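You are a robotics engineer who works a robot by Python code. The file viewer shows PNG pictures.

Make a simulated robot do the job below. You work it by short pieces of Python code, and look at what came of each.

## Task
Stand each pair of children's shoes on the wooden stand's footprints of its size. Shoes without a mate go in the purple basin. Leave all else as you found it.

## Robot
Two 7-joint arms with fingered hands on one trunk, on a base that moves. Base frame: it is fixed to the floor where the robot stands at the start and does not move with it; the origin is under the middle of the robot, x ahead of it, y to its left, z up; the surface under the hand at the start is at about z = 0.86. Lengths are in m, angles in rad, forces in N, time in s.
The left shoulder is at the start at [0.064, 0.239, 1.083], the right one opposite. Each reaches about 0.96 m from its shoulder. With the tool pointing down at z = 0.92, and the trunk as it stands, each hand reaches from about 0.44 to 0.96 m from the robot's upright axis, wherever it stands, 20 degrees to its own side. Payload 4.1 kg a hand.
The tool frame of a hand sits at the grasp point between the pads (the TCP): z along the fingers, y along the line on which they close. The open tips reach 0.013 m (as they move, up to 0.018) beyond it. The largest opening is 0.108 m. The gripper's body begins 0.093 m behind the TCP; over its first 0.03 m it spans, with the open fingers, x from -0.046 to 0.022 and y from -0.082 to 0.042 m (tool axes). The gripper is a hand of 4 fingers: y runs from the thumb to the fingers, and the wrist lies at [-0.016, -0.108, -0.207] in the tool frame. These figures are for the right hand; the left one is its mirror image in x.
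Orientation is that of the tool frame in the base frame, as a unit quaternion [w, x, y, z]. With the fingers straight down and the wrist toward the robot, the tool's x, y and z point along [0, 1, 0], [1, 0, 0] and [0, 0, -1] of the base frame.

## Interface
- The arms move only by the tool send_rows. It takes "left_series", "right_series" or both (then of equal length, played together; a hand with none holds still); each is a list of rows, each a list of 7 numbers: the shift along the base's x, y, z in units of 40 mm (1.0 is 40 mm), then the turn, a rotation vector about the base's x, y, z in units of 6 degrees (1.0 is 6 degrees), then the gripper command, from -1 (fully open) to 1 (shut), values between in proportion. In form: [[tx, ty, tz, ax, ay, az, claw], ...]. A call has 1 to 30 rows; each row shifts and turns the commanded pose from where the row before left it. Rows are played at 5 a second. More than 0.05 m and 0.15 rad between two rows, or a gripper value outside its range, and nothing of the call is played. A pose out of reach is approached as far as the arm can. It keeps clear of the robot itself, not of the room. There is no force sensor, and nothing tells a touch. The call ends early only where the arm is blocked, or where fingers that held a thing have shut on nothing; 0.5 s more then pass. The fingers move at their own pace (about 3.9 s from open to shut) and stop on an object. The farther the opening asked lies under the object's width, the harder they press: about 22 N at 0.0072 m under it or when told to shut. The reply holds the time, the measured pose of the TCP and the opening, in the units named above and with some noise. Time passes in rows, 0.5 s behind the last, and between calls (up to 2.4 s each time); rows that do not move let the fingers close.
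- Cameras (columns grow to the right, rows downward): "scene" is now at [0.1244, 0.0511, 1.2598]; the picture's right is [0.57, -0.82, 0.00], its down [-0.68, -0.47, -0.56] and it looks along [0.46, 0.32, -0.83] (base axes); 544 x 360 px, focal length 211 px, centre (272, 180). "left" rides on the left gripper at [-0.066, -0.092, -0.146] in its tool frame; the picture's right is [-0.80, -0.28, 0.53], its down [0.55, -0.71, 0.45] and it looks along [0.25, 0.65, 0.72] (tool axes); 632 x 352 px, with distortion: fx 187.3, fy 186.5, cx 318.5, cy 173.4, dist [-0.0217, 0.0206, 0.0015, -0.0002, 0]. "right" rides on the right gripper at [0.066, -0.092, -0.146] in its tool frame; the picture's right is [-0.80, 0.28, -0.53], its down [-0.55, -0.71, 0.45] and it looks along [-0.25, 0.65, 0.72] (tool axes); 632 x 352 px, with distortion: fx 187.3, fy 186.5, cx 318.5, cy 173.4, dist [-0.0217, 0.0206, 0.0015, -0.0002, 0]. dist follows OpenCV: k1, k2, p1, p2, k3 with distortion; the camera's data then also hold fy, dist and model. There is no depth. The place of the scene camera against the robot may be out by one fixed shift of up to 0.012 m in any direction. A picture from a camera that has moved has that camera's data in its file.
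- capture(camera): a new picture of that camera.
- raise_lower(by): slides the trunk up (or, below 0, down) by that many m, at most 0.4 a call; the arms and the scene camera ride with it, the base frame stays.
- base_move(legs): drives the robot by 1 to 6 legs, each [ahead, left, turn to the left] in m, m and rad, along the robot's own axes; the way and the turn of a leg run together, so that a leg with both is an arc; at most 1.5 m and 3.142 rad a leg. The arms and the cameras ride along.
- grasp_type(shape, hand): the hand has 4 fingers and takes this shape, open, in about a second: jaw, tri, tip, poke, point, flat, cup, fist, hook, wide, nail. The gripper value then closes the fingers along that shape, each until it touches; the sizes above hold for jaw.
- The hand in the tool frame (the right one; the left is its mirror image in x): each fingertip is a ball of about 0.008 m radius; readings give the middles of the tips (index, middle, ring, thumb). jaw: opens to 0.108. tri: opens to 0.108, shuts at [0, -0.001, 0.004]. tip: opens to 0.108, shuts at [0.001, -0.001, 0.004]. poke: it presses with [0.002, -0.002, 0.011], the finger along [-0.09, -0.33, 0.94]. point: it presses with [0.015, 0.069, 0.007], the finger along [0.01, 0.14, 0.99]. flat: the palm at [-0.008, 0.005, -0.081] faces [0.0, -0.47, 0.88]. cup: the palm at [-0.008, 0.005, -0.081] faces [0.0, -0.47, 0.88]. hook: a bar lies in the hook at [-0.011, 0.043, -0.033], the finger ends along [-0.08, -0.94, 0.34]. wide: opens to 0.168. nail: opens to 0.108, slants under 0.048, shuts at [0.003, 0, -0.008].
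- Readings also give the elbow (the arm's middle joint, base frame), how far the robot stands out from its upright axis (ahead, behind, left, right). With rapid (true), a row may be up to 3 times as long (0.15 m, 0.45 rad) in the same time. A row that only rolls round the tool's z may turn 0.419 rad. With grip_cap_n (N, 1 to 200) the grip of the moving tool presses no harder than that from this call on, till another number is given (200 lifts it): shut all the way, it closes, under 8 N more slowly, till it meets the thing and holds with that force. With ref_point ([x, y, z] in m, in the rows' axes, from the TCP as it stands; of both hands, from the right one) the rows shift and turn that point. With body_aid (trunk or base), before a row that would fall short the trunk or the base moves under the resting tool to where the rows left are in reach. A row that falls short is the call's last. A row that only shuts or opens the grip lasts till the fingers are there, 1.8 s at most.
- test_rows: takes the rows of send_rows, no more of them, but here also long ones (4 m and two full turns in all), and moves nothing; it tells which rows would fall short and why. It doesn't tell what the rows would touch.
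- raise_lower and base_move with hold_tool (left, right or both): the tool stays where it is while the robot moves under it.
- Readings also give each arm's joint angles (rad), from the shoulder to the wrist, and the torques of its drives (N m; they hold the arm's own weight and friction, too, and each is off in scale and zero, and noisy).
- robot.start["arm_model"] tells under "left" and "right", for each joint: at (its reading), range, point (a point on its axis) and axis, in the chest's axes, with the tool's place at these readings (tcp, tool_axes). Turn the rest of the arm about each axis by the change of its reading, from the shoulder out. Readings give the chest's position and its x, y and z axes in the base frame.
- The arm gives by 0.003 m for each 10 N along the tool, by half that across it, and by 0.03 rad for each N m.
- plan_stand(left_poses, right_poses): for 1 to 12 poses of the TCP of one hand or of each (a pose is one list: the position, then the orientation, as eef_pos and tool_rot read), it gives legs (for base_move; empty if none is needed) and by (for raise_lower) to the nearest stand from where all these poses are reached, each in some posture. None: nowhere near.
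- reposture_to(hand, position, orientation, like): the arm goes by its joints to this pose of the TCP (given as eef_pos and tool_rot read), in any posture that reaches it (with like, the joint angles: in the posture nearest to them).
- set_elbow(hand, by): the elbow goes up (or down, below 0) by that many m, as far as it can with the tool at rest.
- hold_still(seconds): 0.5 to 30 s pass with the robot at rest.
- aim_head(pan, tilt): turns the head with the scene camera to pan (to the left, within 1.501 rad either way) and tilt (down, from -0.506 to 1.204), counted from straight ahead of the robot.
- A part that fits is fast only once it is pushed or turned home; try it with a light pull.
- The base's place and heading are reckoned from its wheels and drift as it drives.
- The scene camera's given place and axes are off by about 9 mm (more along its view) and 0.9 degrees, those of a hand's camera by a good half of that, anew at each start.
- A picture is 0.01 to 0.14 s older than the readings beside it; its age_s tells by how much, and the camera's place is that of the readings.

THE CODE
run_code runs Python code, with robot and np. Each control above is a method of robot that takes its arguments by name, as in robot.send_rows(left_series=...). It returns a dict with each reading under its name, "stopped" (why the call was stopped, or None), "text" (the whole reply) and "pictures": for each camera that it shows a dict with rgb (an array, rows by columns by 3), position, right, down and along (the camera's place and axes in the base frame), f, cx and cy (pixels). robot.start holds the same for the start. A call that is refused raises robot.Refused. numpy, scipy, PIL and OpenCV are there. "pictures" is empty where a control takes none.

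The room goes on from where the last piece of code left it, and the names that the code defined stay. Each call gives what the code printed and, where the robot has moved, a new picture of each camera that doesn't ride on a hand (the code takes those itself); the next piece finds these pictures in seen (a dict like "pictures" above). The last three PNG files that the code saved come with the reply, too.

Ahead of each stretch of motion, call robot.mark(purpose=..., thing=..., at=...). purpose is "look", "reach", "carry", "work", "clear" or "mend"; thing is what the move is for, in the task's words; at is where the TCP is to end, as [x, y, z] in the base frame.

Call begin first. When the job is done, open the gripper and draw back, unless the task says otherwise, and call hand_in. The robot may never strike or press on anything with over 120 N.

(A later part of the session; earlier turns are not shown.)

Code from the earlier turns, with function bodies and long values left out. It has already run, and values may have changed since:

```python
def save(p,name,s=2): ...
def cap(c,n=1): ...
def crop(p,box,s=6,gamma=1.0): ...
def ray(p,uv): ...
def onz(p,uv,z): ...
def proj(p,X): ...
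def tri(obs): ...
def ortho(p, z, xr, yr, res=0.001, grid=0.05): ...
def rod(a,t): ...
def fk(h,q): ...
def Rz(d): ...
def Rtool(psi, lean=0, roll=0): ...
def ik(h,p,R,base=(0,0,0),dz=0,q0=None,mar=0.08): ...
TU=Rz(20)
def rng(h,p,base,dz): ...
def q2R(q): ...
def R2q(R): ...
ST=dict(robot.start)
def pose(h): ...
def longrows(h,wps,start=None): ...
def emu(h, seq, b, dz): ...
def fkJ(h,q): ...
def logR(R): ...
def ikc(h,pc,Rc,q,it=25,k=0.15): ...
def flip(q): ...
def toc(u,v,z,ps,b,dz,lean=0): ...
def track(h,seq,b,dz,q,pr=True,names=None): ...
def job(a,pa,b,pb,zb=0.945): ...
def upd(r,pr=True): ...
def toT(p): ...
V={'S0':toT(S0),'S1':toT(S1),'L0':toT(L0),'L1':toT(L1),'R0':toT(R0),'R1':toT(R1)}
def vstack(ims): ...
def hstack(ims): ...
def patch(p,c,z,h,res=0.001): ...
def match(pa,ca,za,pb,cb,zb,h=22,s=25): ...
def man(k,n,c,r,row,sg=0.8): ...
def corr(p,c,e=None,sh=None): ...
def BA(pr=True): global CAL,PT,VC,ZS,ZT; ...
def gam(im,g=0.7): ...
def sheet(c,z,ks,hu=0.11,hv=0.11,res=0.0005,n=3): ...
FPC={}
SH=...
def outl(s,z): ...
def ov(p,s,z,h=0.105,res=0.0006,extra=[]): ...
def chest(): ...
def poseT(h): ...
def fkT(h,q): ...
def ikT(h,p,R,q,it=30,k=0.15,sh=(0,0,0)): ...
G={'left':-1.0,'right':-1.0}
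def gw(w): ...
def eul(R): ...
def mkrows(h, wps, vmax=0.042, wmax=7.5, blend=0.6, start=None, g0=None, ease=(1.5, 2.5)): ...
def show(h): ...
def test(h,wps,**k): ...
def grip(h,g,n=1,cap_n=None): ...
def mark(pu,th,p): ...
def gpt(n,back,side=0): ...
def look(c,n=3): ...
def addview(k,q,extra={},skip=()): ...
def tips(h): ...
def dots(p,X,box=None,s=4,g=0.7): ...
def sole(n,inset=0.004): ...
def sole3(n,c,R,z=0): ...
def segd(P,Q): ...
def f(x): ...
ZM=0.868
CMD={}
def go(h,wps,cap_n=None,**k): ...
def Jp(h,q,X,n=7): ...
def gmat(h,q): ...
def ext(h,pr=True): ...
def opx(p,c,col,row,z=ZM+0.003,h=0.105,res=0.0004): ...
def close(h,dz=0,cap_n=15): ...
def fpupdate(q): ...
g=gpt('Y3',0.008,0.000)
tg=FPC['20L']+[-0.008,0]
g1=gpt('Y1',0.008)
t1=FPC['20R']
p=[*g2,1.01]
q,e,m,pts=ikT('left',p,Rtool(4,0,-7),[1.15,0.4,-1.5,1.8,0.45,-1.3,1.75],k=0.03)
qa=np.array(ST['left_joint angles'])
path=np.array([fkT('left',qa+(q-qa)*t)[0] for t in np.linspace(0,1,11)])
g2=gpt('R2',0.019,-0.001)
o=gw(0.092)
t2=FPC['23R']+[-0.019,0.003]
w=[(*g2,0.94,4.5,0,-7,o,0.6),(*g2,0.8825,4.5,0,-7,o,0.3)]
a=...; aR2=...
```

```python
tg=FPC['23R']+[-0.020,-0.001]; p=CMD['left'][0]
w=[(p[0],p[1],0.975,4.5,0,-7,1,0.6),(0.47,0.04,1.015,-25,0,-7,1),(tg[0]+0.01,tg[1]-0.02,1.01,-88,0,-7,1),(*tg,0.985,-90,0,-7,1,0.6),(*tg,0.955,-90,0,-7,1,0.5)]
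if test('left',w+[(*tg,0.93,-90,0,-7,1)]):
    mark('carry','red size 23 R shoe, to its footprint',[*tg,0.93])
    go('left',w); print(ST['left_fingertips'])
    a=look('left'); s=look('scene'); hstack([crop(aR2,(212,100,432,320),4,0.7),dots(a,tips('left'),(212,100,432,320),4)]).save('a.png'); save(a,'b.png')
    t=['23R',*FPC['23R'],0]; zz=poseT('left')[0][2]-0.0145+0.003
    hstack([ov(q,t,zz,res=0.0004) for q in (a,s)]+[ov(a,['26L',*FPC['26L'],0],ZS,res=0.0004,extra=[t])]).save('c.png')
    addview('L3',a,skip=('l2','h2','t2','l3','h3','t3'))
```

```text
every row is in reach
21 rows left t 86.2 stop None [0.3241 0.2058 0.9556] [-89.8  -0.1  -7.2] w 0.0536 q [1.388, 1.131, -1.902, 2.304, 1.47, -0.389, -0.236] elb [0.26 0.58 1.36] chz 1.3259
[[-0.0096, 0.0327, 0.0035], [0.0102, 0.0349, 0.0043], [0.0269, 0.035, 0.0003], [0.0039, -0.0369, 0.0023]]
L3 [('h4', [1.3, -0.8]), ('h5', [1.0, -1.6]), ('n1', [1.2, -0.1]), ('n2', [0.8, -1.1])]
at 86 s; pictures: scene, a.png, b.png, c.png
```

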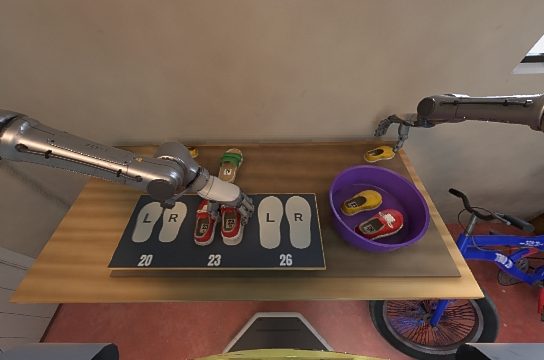

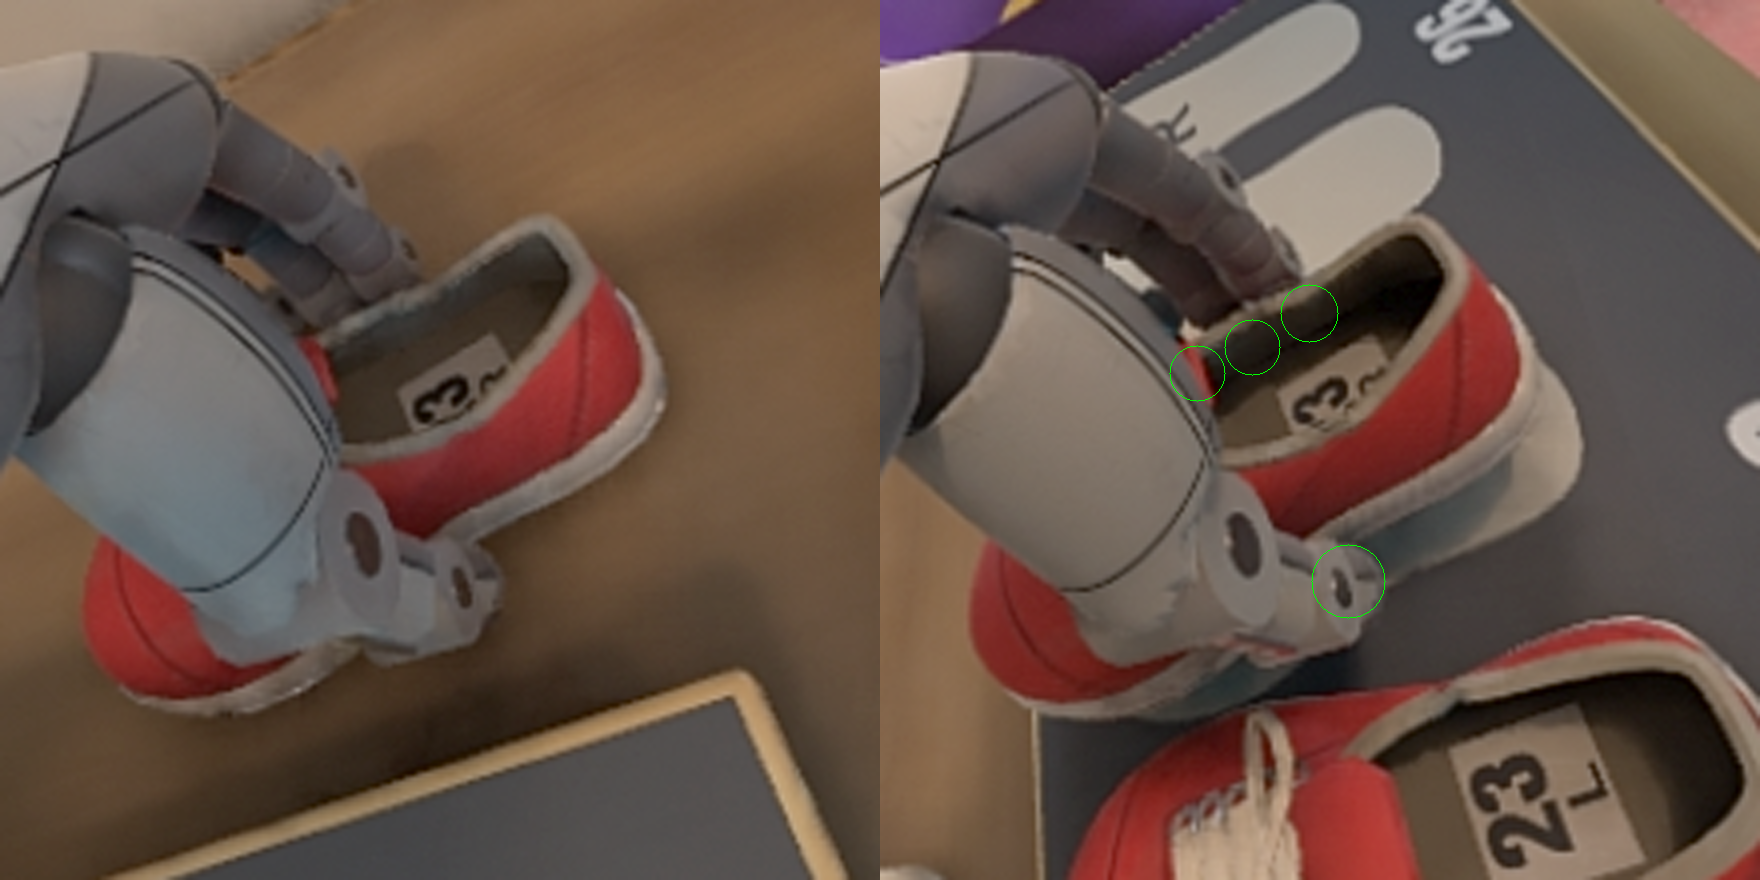

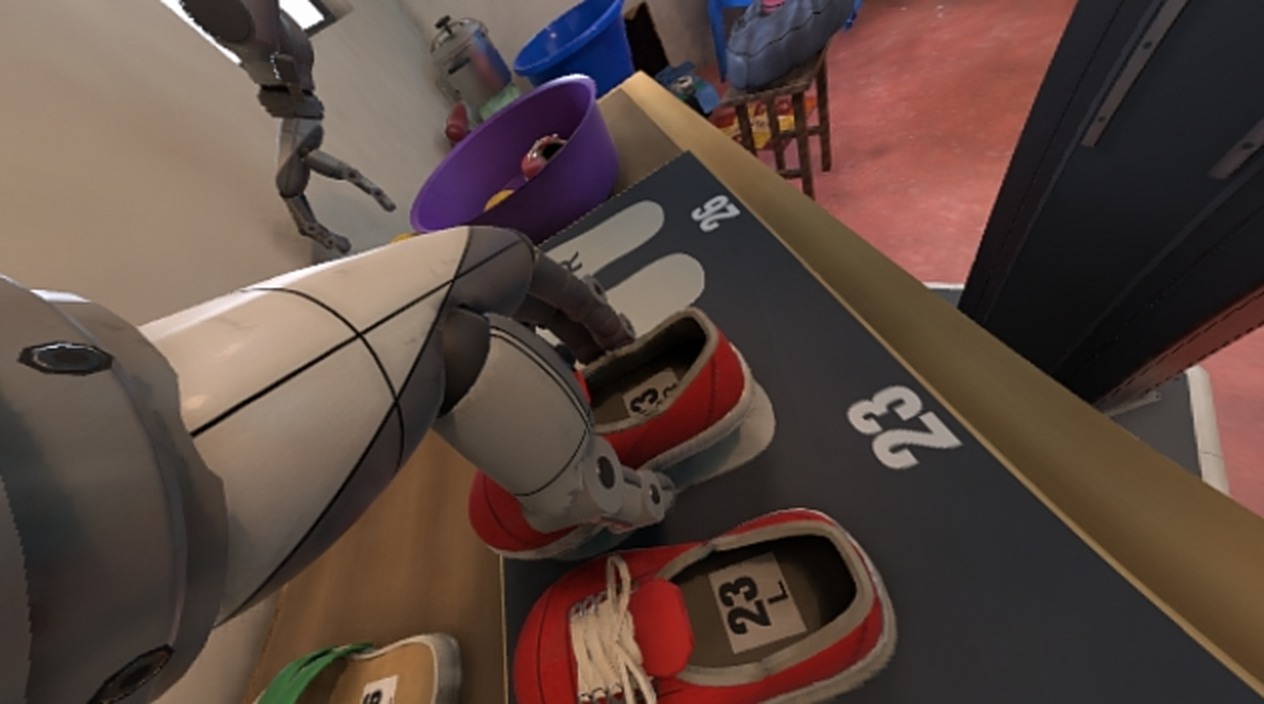

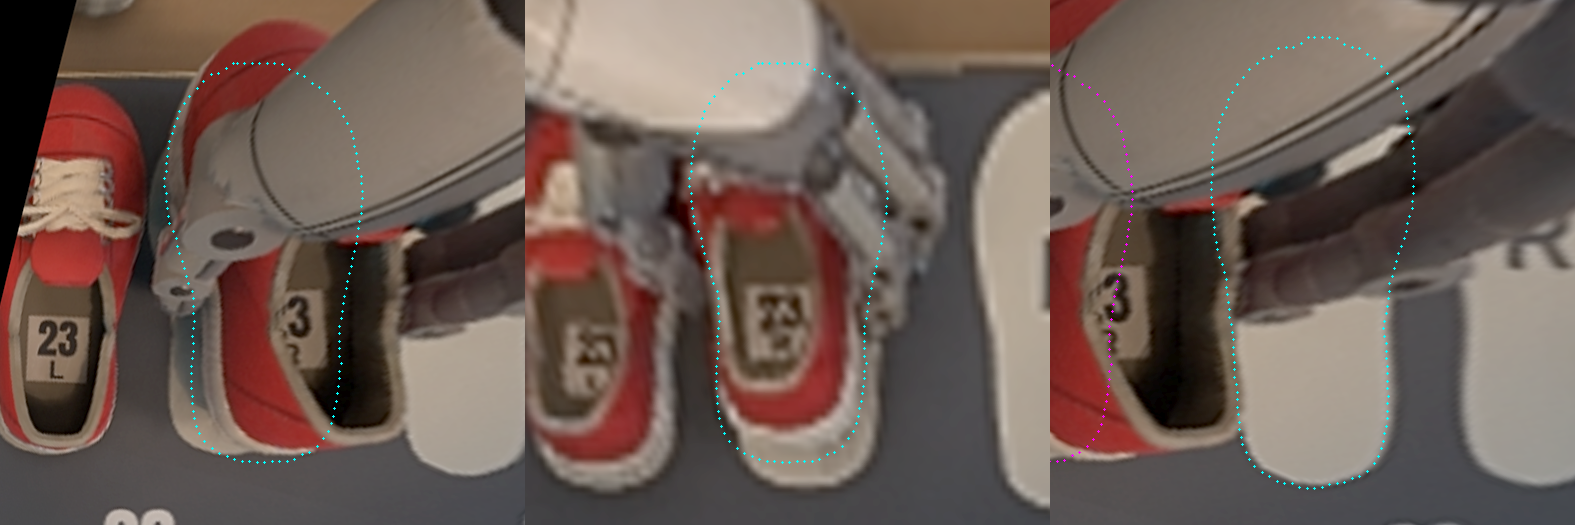

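```python
tg=tg+[-0.002,0.0005]
if go('left',[(*tg,0.9298,-90,0,-7,1,0.25)]):
    ext('left',False)
    a=look('left',1); i1=dots(a,tips('left'),(212,100,452,350),3)
    mark('clear','red size 23 R shoe on its footprint',[*tg,1.02])
    grip('left',gw(0.072))
    a=look('left'); s=look('scene'); hstack([i1,dots(a,tips('left'),(212,100,452,350),3)]).save('a.png')
    hstack([ov(q,t,ZS+0.002,0.13,res=0.0004,extra=[['23L',*FPC['23L'],0]]) for q in (a,s)]).save('c.png')
BA(); fpupdate(VC['S1'])
hstack([ov(VC[k],SH['Y1'],ZM+0.002,res=0.0005) for k in ('L0','R1','R4','S1')]).save('b.png'); print(SH)
```

```text
5 rows left t 87.7 stop None [0.3217 0.208  0.9315] [-89.8  -0.1  -7.2] w 0.0534 q [1.33, 1.103, -1.909, 2.271, 1.395, -0.372, -0.213] elb [0.26 0.58 1.34] chz 1.3259
tcp [-2.3 -0.2 -0.6] 0.6
left t 89.1 stop None [0.3225 0.2067 0.9305] [-89.9  -0.2  -7.1] w 0.0721 q [1.328, 1.101, -1.909, 2.267, 1.395, -0.372, -0.213] elb [0.26 0.58 1.34] chz 1.3259
[[-0.0087, 0.0429, 0.0036], [0.0093, 0.0436, 0.0041], [0.0284, 0.0443, -0.0003], [0.0058, -0.0443, 0.0023]]
rms 0.7222077309120533 ZS,ZT 0.9151553115849783 0.8657731058598899 [0.002399   0.00344788] pt sd [0.00100182 0.00091885 0.00241515]
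{'S': array([-0.0018,  0.0016, -0.0025, -0.0101, -0.0134,  0.0136]), 'L': array([ 0.0017,  0.0028,  0.002 , -0.0063, -0.0057,  0.0008]), 'R': array([ 0.0008,  0.0016, -0.0066, -0.0015,  0.0022, -0.0016]), 'sh': array([-0.0007,  0.0026, -0.0002]), 'e': {0: array([-0.00003381, -0.00138311,  0.00103531])}}
{'20L': array([0.3432, 0.4823]), '20R': array([0.3435, 0.4023]), '23L': array([0.344 , 0.2915]), '23R': array([0.3442, 0.2072]), '26L': array([0.3442, 0.0955]), '26R': array([0.344 , 0.0073])}
{'Y1': ['20R', 0.674, 0.478, 97], 'G1': ['26R', 0.55, 0.452, -78], 'G2': ['26L', 0.602, 0.26, -6.5], 'R1': ['26R', 0.608, 0.145, 2], 'Y2': ['23L', 0.625, 0.009000000000000001, -106], 'R2': ['23R', 0.5158, 0.0135, 94.5], 'R3': ['23L', 0.62, -0.1855, 163.5], 'Y3': ['20L', 0.662, -0.3555, -72]}
at 89 s; pictures: scene, a.png, c.png, b.png
```

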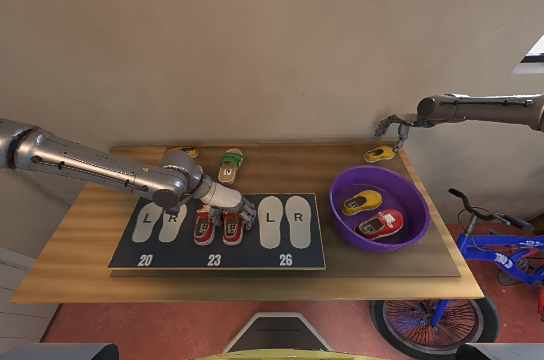

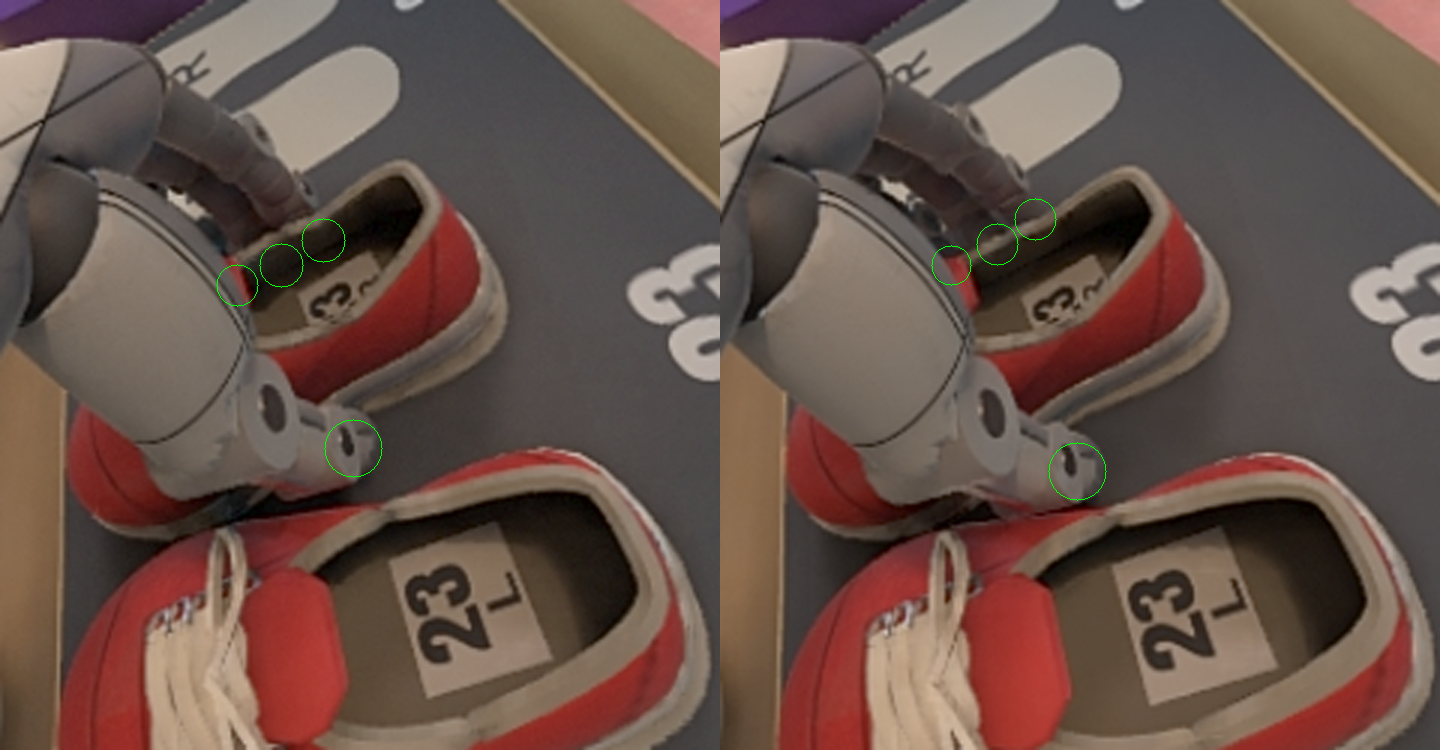

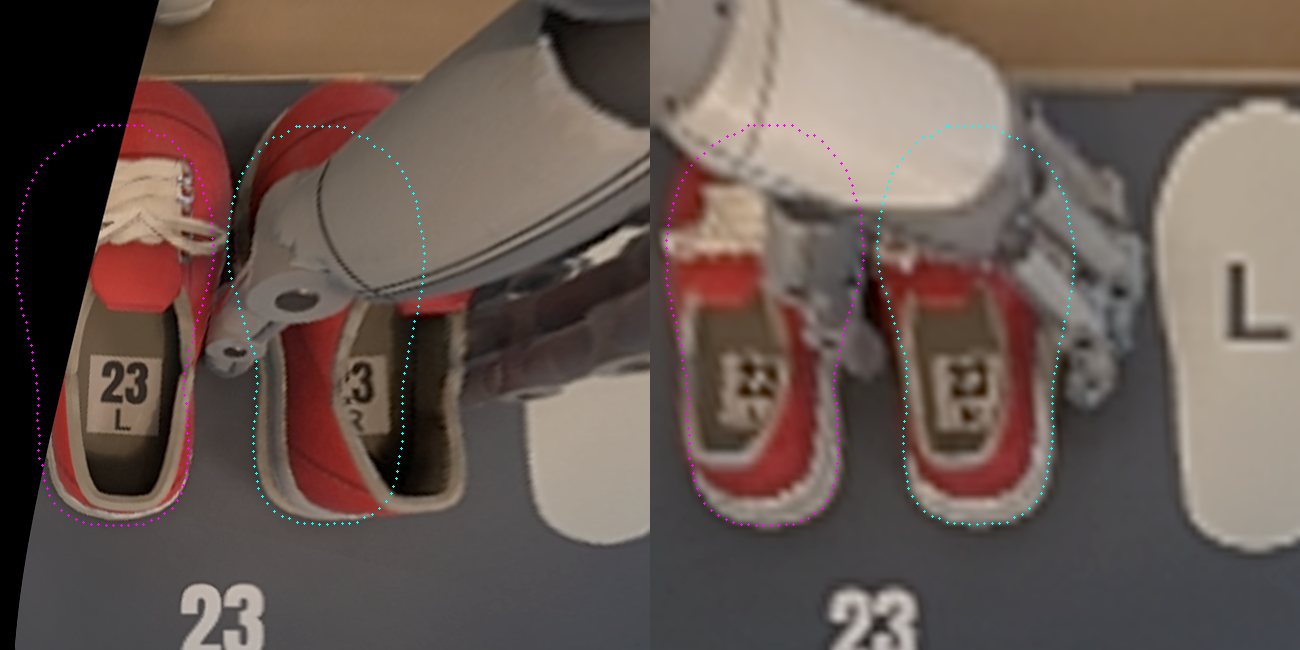

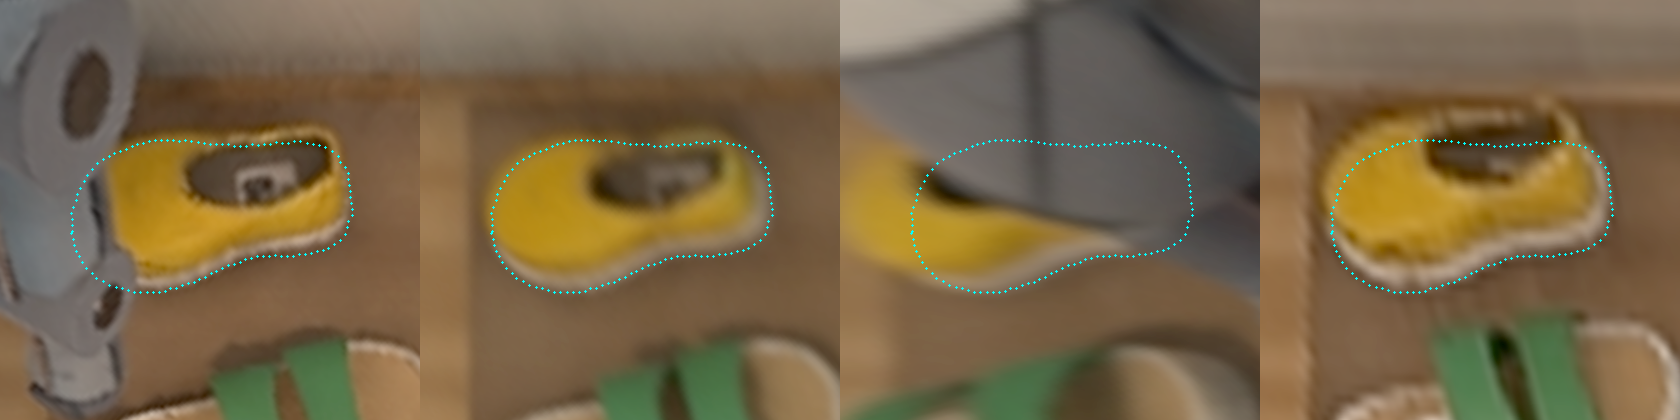

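```python
SH['Y1']=['20R',0.675,0.478,97]
g1=gpt('Y1',0.008,0.001); p=CMD['left'][0]; o=gw(0.077); o0=G['left']; t1=FPC['20R']+[-0.008,0]; print(g1)
w=[(p[0],p[1],1.015,-90,0,-7,o0,0.5),(0.48,0.33,1.03,-45,0,-7,o),(g1[0]-0.04,g1[1],1.0,4,3,-8,o),(g1[0]-0.008,g1[1],0.945,4,3,-8,o,0.6)]
if test('left',w+[(*g1,0.881,4,3,-8,o),(*g1,1.0,4,3,-8,o),(*t1,1.01,-93,3,-8,o),(*t1,0.929,-93,3,-8,o)]):
    mark('reach','yellow size 20 shoe at the far left',[*g1,0.881])
    go('left',w); print(ST['stands out'])
    a=look('left'); s=look('scene'); dots(a,tips('left'),(162,60,482,352),4).save('a.png')
    hstack([ov(a,SH['Y1'],ZM+0.002,res=0.0004),ov(s,['23L',*FPC['23L'],0],ZS+0.002,0.14,res=0.0005,extra=[t])]).save('b.png')
    print('wall',tri([(VC['L0'],(760/2,78/2)),(corr(V['L2'],CAL['L']),(533/2,68/2))]))
```

```text
[0.67498241 0.46993776]
every row is in reach
22 rows left t 93.9 stop None [0.6674 0.4698 0.9442] [ 3.7  2.9 -8. ] w 0.0773 q [1.087, 1.107, -1.569, 1.419, 0.855, -0.44, 1.199] elb [0.24 0.59 1.28] chz 1.326
[0.845, 0.289, 0.596, 0.583]
wall (array([0.8738, 0.0082, 1.0299]), array([0.0483, 0.0483]))
at 94 s; pictures: scene, a.png, b.png
```

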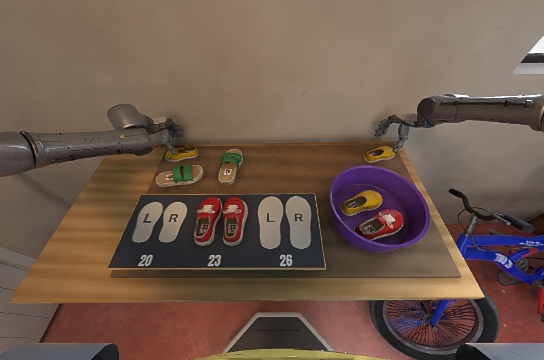

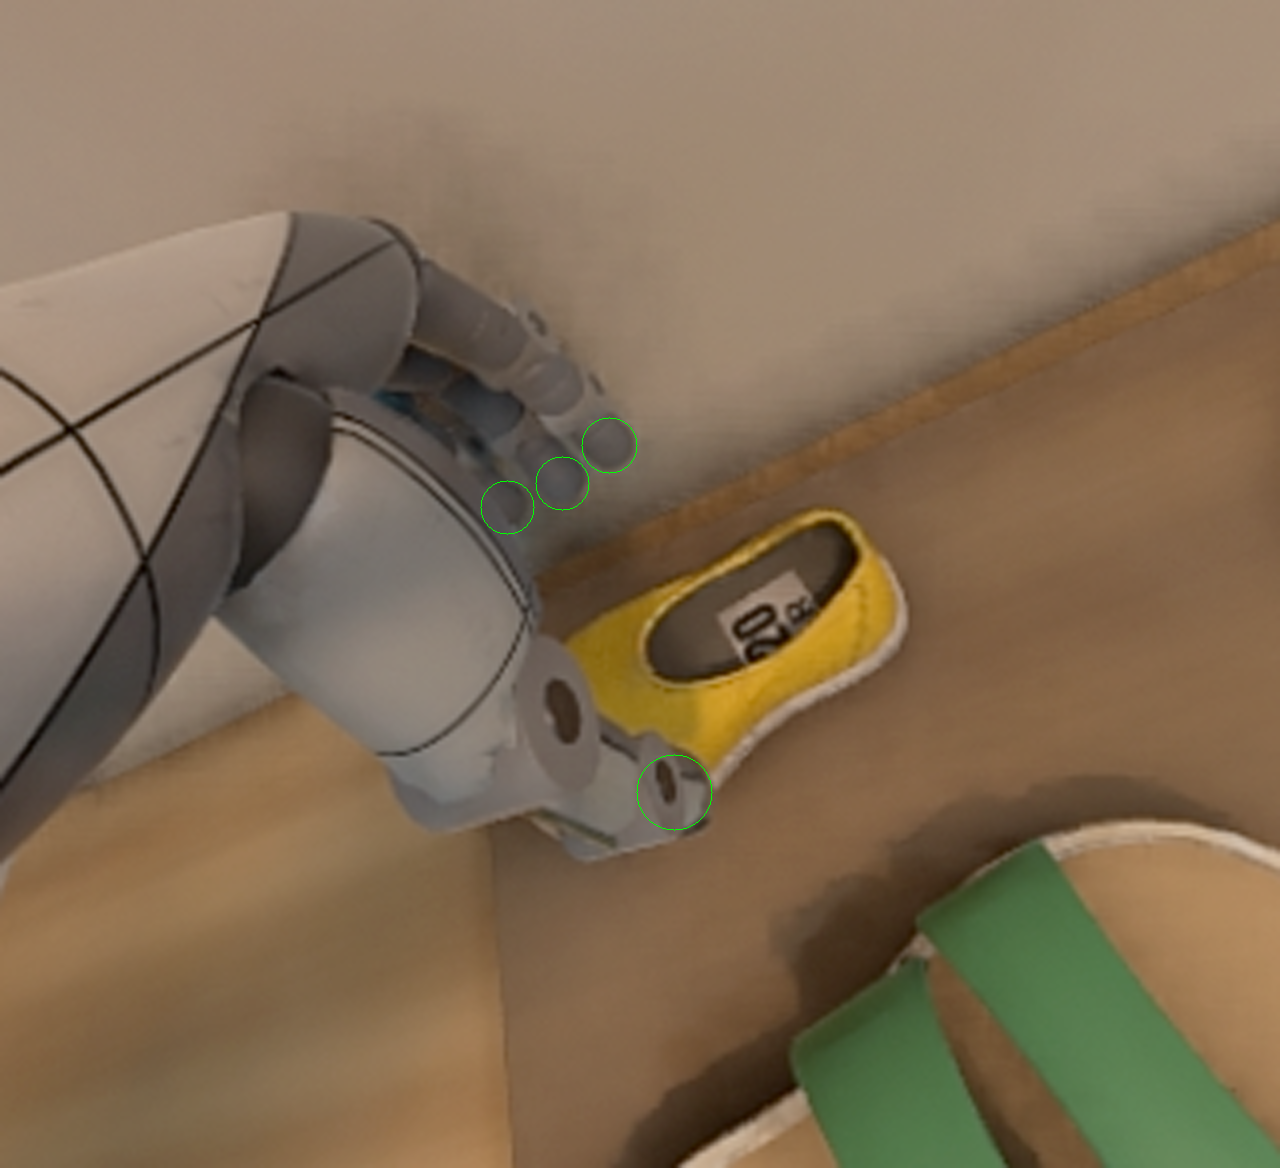

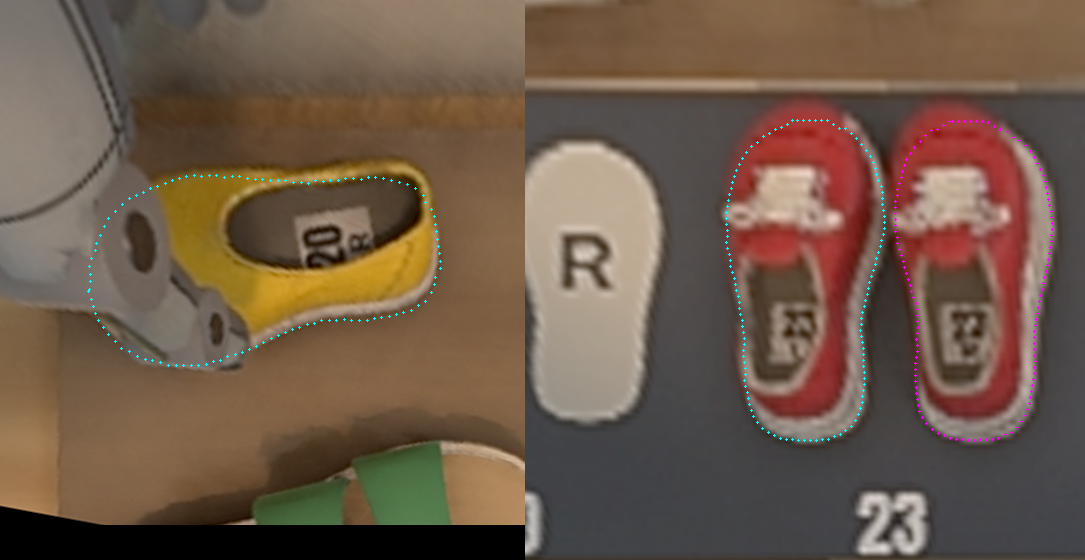

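```python
ext('left',False)
g1=np.array([0.6735,0.470])
ok=go('left',[(*g1,0.915,4,3,-8,o,0.4),(*g1,0.8812,4,3,-8,o,0.25)]); ext('left',False); print(ST['stands out'],ST['left_fingertips'])
a=look('left'); i1=dots(a,tips('left'),(212,100,432,320),4); aY1o=a
if ok:
    close('left'); a=look('left'); aY1=a; PK=poseT('left'); ext('left',False)
hstack([i1,dots(a,tips('left'),(212,100,432,320),4)]).save('a.png'); hstack([ov(q,SH['Y1'],ZM+0.002,res=0.0004) for q in(aY1o,a)]).save('b.png')
```

```text
tcp [-3.6 -1.4  2.6] 1.0
8 rows left t 95.8 stop None [0.674  0.4675 0.8829] [ 3.8  2.8 -8. ] w 0.0769 q [1.018, 0.991, -1.58, 1.25, 0.812, -0.353, 1.211] elb [0.25 0.57 1.25] chz 1.3266
tcp [-6.5 -1.2  9.2] 2.7
[0.852, 0.289, 0.571, 0.583] [[-0.0086, 0.0462, 0.0035], [0.0093, 0.0451, 0.0043], [0.0264, 0.0459, -0.0001], [0.0048, -0.0461, 0.0032]]
left t 98.3 stop None [0.6739 0.4693 0.8838] [ 3.7  2.5 -8. ] w 0.0546 q [1.025, 0.99, -1.59, 1.248, 0.827, -0.354, 1.203] elb [0.25 0.57 1.24] chz 1.3264
[[-0.008, 0.0264, 0.0042], [0.009, 0.0301, 0.0032], [0.0266, 0.0268, -0.0001], [0.0049, -0.0422, 0.0036]]
tcp [-7.2 -1.1  9. ] 2.3
at 98 s; pictures: scene, a.png, b.png
```

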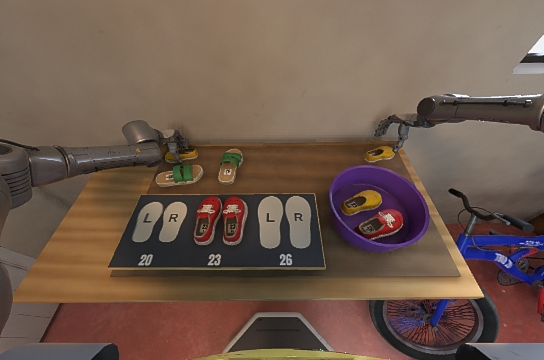

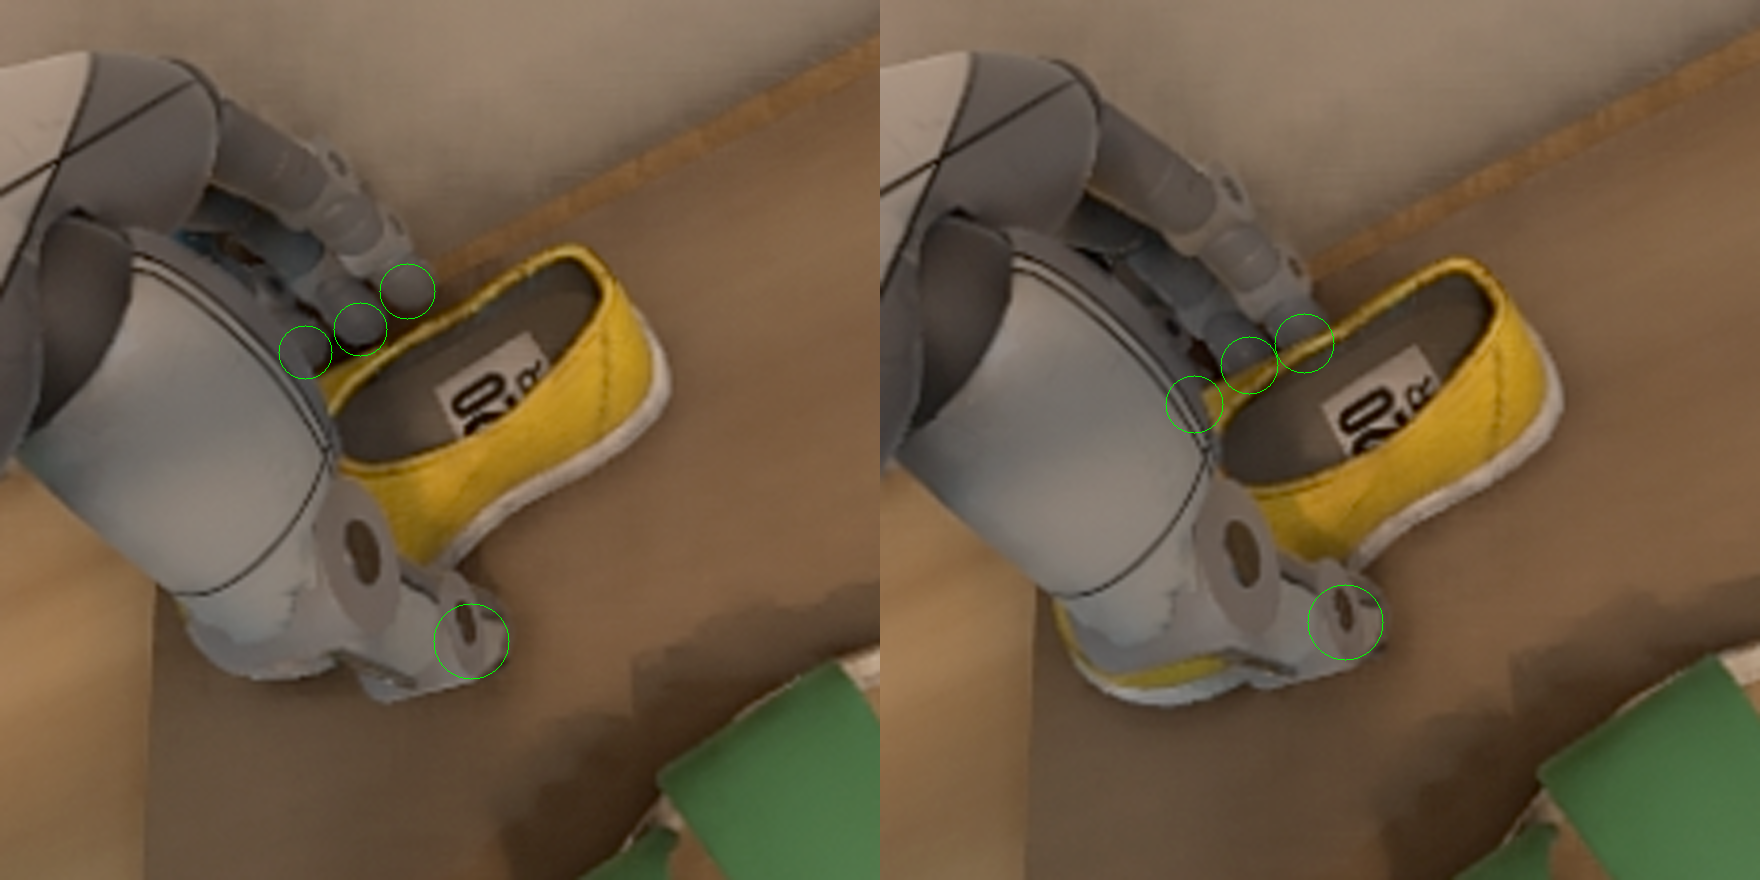

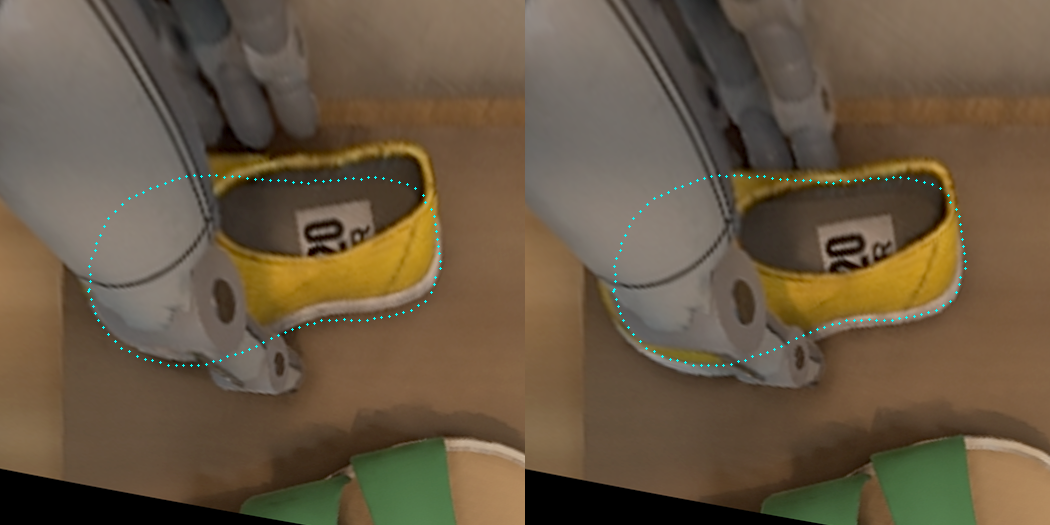

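```python
tg=FPC['20R']+[-0.0105,-0.003]; p=CMD['left'][0]
w=[(p[0]-0.008,p[1],0.92,4,3,-8,1,0.35),(p[0]-0.025,p[1],0.975,2,3,-8,1,0.7),(0.52,0.45,1.005,-45,3,-8,1),(*tg,0.995,-92.8,3,-8,1),(*tg,0.958,-92.8,3,-8,1,0.5)]
if test('left',w+[(*tg,0.93,-93,3,-8,1)]):
    mark('carry','yellow size 20 R shoe, to its footprint',[*tg,0.93])
    go('left',w); print(ST['left_fingertips'])
    a=look('left'); s=look('scene'); hstack([crop(aY1,(212,100,432,320),4,0.7),dots(a,tips('left'),(212,100,432,320),4)]).save('a.png')
    t=['20R',*FPC['20R'],0]; zz=poseT('left')[0][2]-0.0145+0.002
    hstack([ov(q,t,zz,res=0.0004) for q in (a,s)]+[ov(a,['20L',*FPC['20L'],0],ZS,res=0.0004,extra=[t])]).save('c.png')
```

```text
every row is in reach
22 rows left t 103.2 stop None [0.3329 0.3983 0.9581] [-92.9   3.1  -8.2] w 0.047 q [1.0, 1.471, -1.41, 2.039, 2.215, -0.848, -1.229] elb [0.14 0.66 1.35] chz 1.3245
[[-0.0085, 0.0252, 0.0046], [0.0099, 0.0277, 0.0037], [0.0266, 0.0268, -0.0001], [0.0044, -0.0391, 0.0032]]
at 103 s; pictures: scene, a.png, c.png
```

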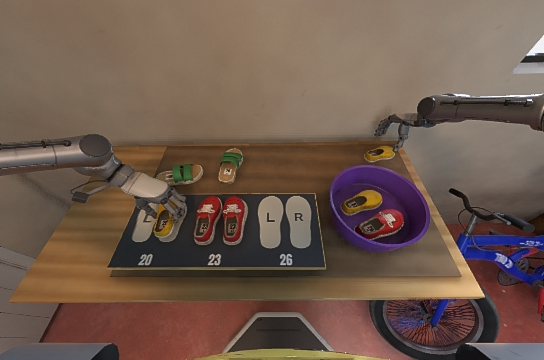

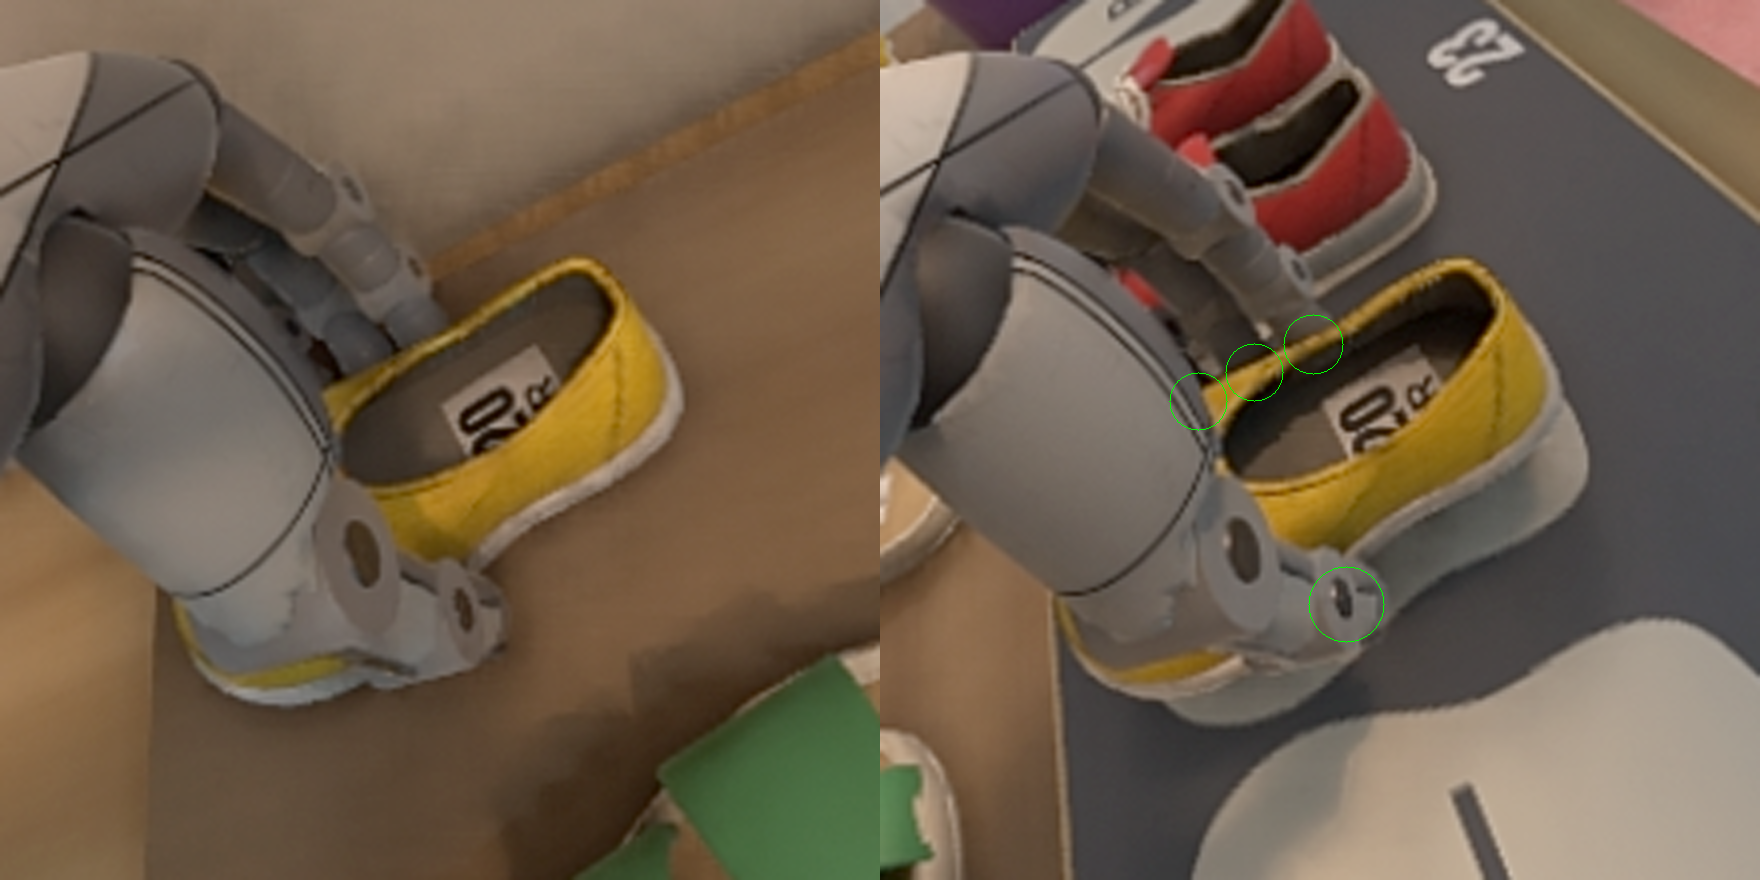

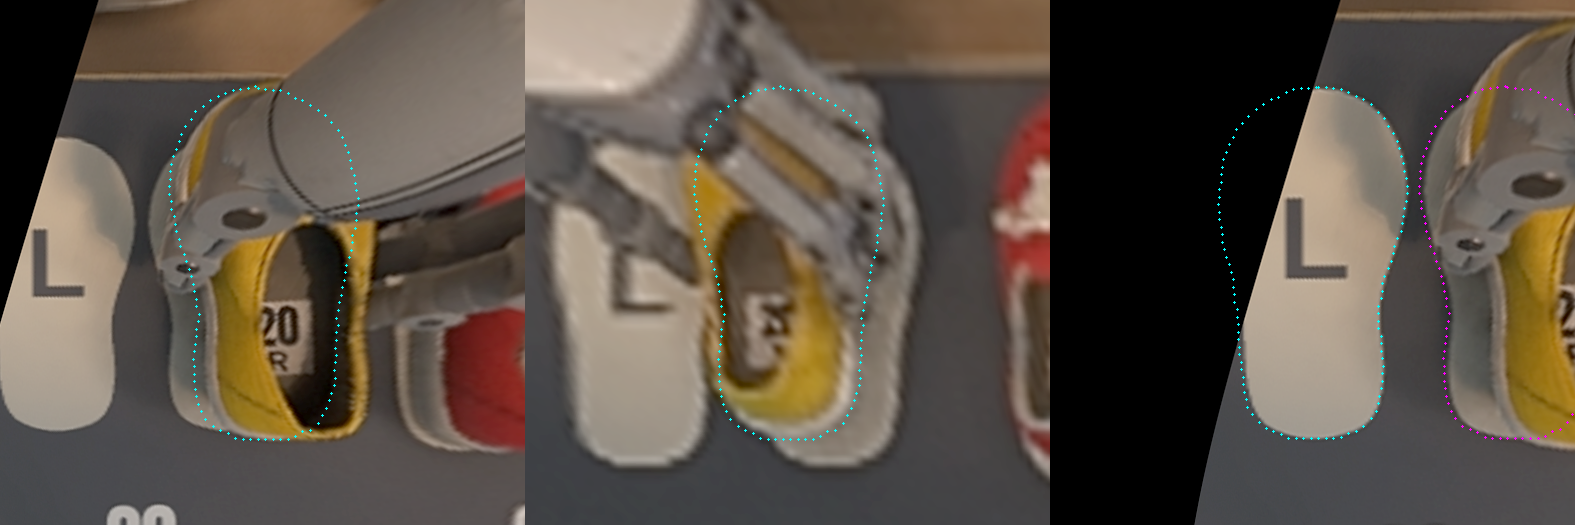

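```python
tg=tg+[0,0.0005]
if go('left',[(*tg,0.9300,-92.8,3,-8,1,0.25)]):
    ext('left',False)
    a=look('left',1); i1=dots(a,tips('left'),(212,100,452,350),3)
    park=(0.32,0.54,1.08)
    mark('clear','yellow size 20 R shoe on its footprint',park)
    grip('left',gw(0.074)); o0=G['left']
    a=look('left'); hstack([i1,dots(a,tips('left'),(212,100,452,350),3)]).save('a.png')
    w=[(*tg,1.0,-92.8,3,-8,o0,0.55),(*park,-70,0,-5,o0)]
    if test('left',w): go('left',w)
    s=look('scene'); ov(s,t,ZS+0.002,0.16,res=0.0004,extra=[['23L',*FPC['23L'],0]]).save('c.png'); show('right')
```

```text
5 rows left t 104.7 stop None [0.3333 0.3991 0.9299] [-92.9   3.1  -8.2] w 0.047 q [0.974, 1.431, -1.44, 1.995, 2.203, -0.819, -1.267] elb [0.14 0.66 1.33] chz 1.3251
tcp [-1.7 -0.3 -0.6] 1.2
left t 106.4 stop None [0.3334 0.399  0.9302] [-92.8   3.   -8. ] w 0.0735 q [0.974, 1.431, -1.44, 1.997, 2.201, -0.819, -1.267] elb [0.14 0.66 1.33] chz 1.3251
[[-0.0089, 0.044, 0.0053], [0.0104, 0.0445, 0.0032], [0.0272, 0.0449, -0.0005], [0.0054, -0.0457, 0.0021]]
every row is in reach
9 rows left t 108.6 stop None [0.3217 0.5403 1.0798] [-70.3  -0.2  -4.9] w 0.0732 q [0.997, 1.887, -1.29, 2.014, 2.431, -0.922, -1.21] elb [0.01 0.67 1.44] chz 1.3264
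right t 108.6 stop None [ 0.66   -0.3483  0.9481] [17.9  0.2  8. ] w 0.0812 q [1.26, 1.094, -1.702, 1.232, 2.025, -0.4, -0.119] elb [ 0.27 -0.43  1.32] chz 1.3264
at 109 s; pictures: scene, a.png, c.png
```

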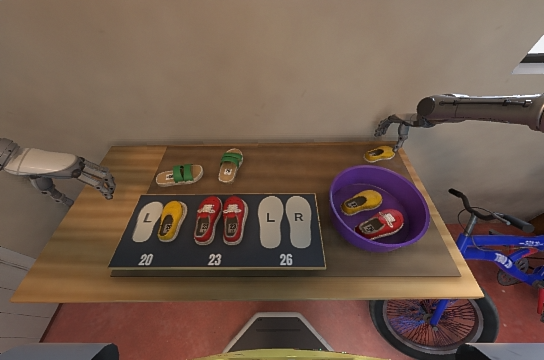

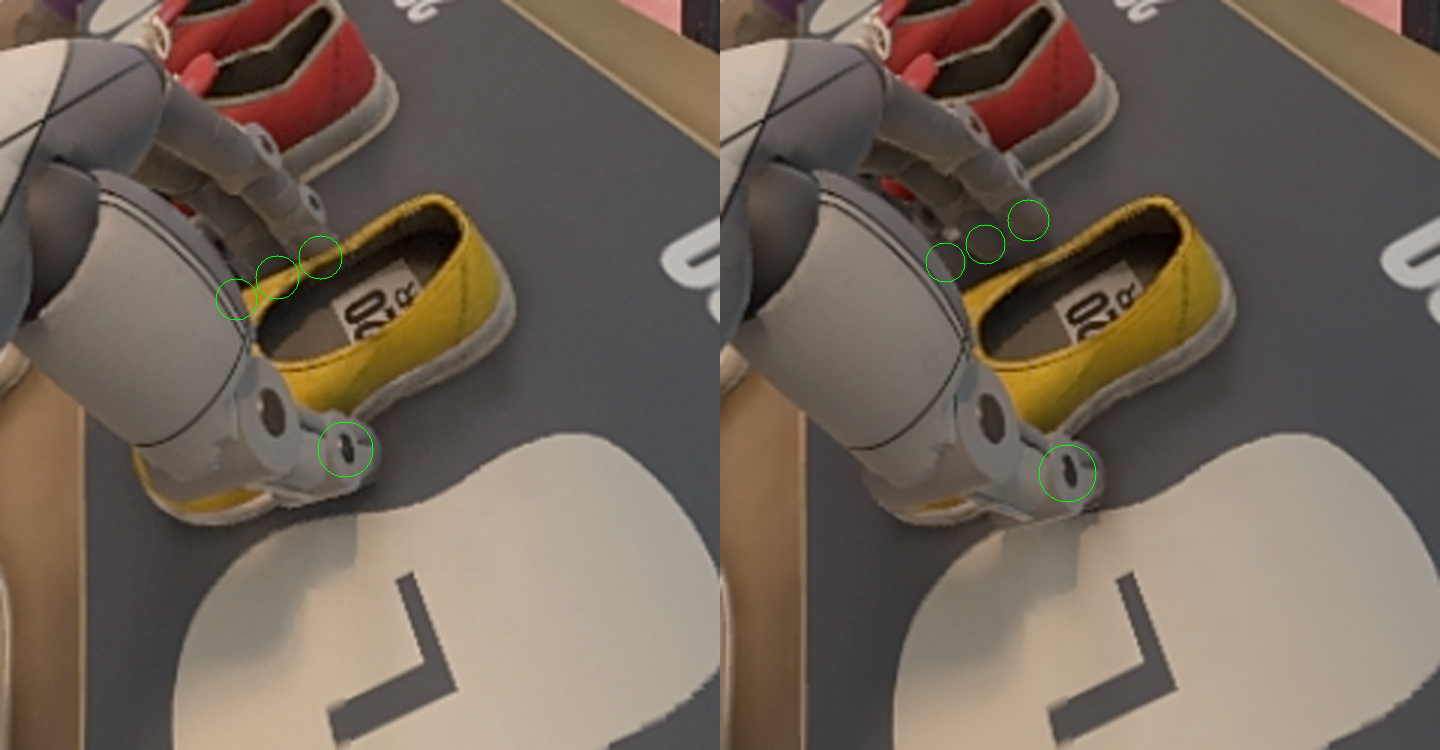

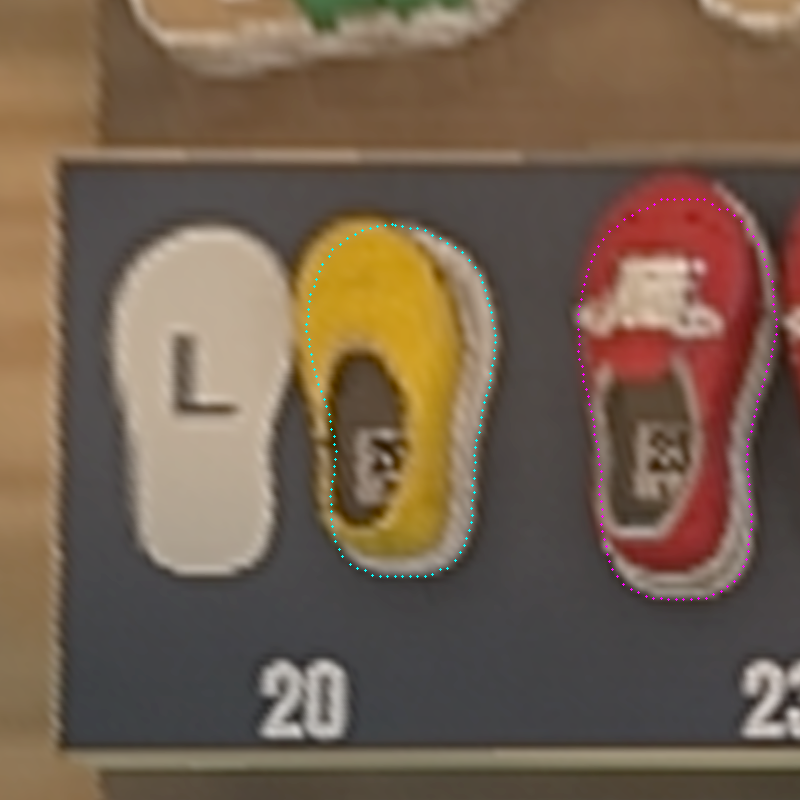

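```python
SH['Y3']=['20L',0.6622,-0.3555,-71.5]
g=gpt('Y3',0.0125,0.001); o=G['right']; print(g)
mark('reach','yellow size 20 L shoe',[*g,0.882])
CMD['right']=((CMD['right'][0]+poseT('right')[0])/2,CMD['right'][1])
ok=go('right',[(*g,0.8822,18,0,8,o,0.3)]); ext('right',False)
a=look('right'); i1=dots(a,tips('right'),(200,100,420,320),4); aY3o=a
if ok:
    close('right'); a=look('right'); aY3=a; PK=poseT('right'); ext('right',False)
hstack([i1,dots(a,tips('right'),(200,100,420,320),4)]).save('a.png'); hstack([ov(q,SH['Y3'],ZM+0.002,res=0.0004) for q in(aY3o,a)]).save('b.png')
for du,dv in [(0,0.2),(0,0.25)]:
    gG=gpt('G1',0.01); gH=gpt('G2',0.01)
    seq=[(0.33,0.482,1.02,90,0,8),(0.33,0.482,0.93,90,0,8),(0.33,0.482,1.0,90,0,8),(*gG,1.0,12,0,5),(*gG,0.885,12,0,5),(*gG,1.0,12,0,5),(0.335,0.007,1.01,90,0,5),(0.335,0.007,0.93,90,0,5),(0.335,0.007,1.01,90,0,5),(*gH,1.0,84,0,5),(*gH,0.885,84,0,5),(*gH,1.0,84,0,5),(0.335,0.095,1.01,90,0,5),(0.335,0.095,0.93,90,0,5)]
    print(du,dv); test('right',[(*g,1.02,18,0,8),(0.48,-0.05,1.04,55,0,8)]+[(w[0]-du,w[1]-dv,*w[2:]) for w in seq])
```

```text
[ 0.65918202 -0.34332865]
8 rows right t 110.6 stop None [ 0.6602 -0.3435  0.883 ] [18.   0.3  7.8] w 0.0811 q [1.141, 0.988, -1.635, 1.093, 2.065, -0.374, -0.234] elb [ 0.28 -0.41  1.27] chz 1.3272
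tcp [1.3 0.9 0.1] 3.4
right t 113.0 stop None [ 0.6601 -0.3436  0.8829] [18.   0.2  7.7] w 0.0522 q [1.143, 0.988, -1.635, 1.093, 2.063, -0.374, -0.232] elb [ 0.28 -0.41  1.27] chz 1.3272
[[0.0075, 0.0294, 0.0038], [-0.0094, 0.0334, 0.0046], [-0.0273, 0.0374, 0.0003], [-0.0037, -0.0381, 0.0032]]
tcp [0.9 0.8 0.5] 2.6
0 0.2
every row is in reach
0 0.25
every row is in reach
at 113 s; pictures: scene, a.png, b.png
```

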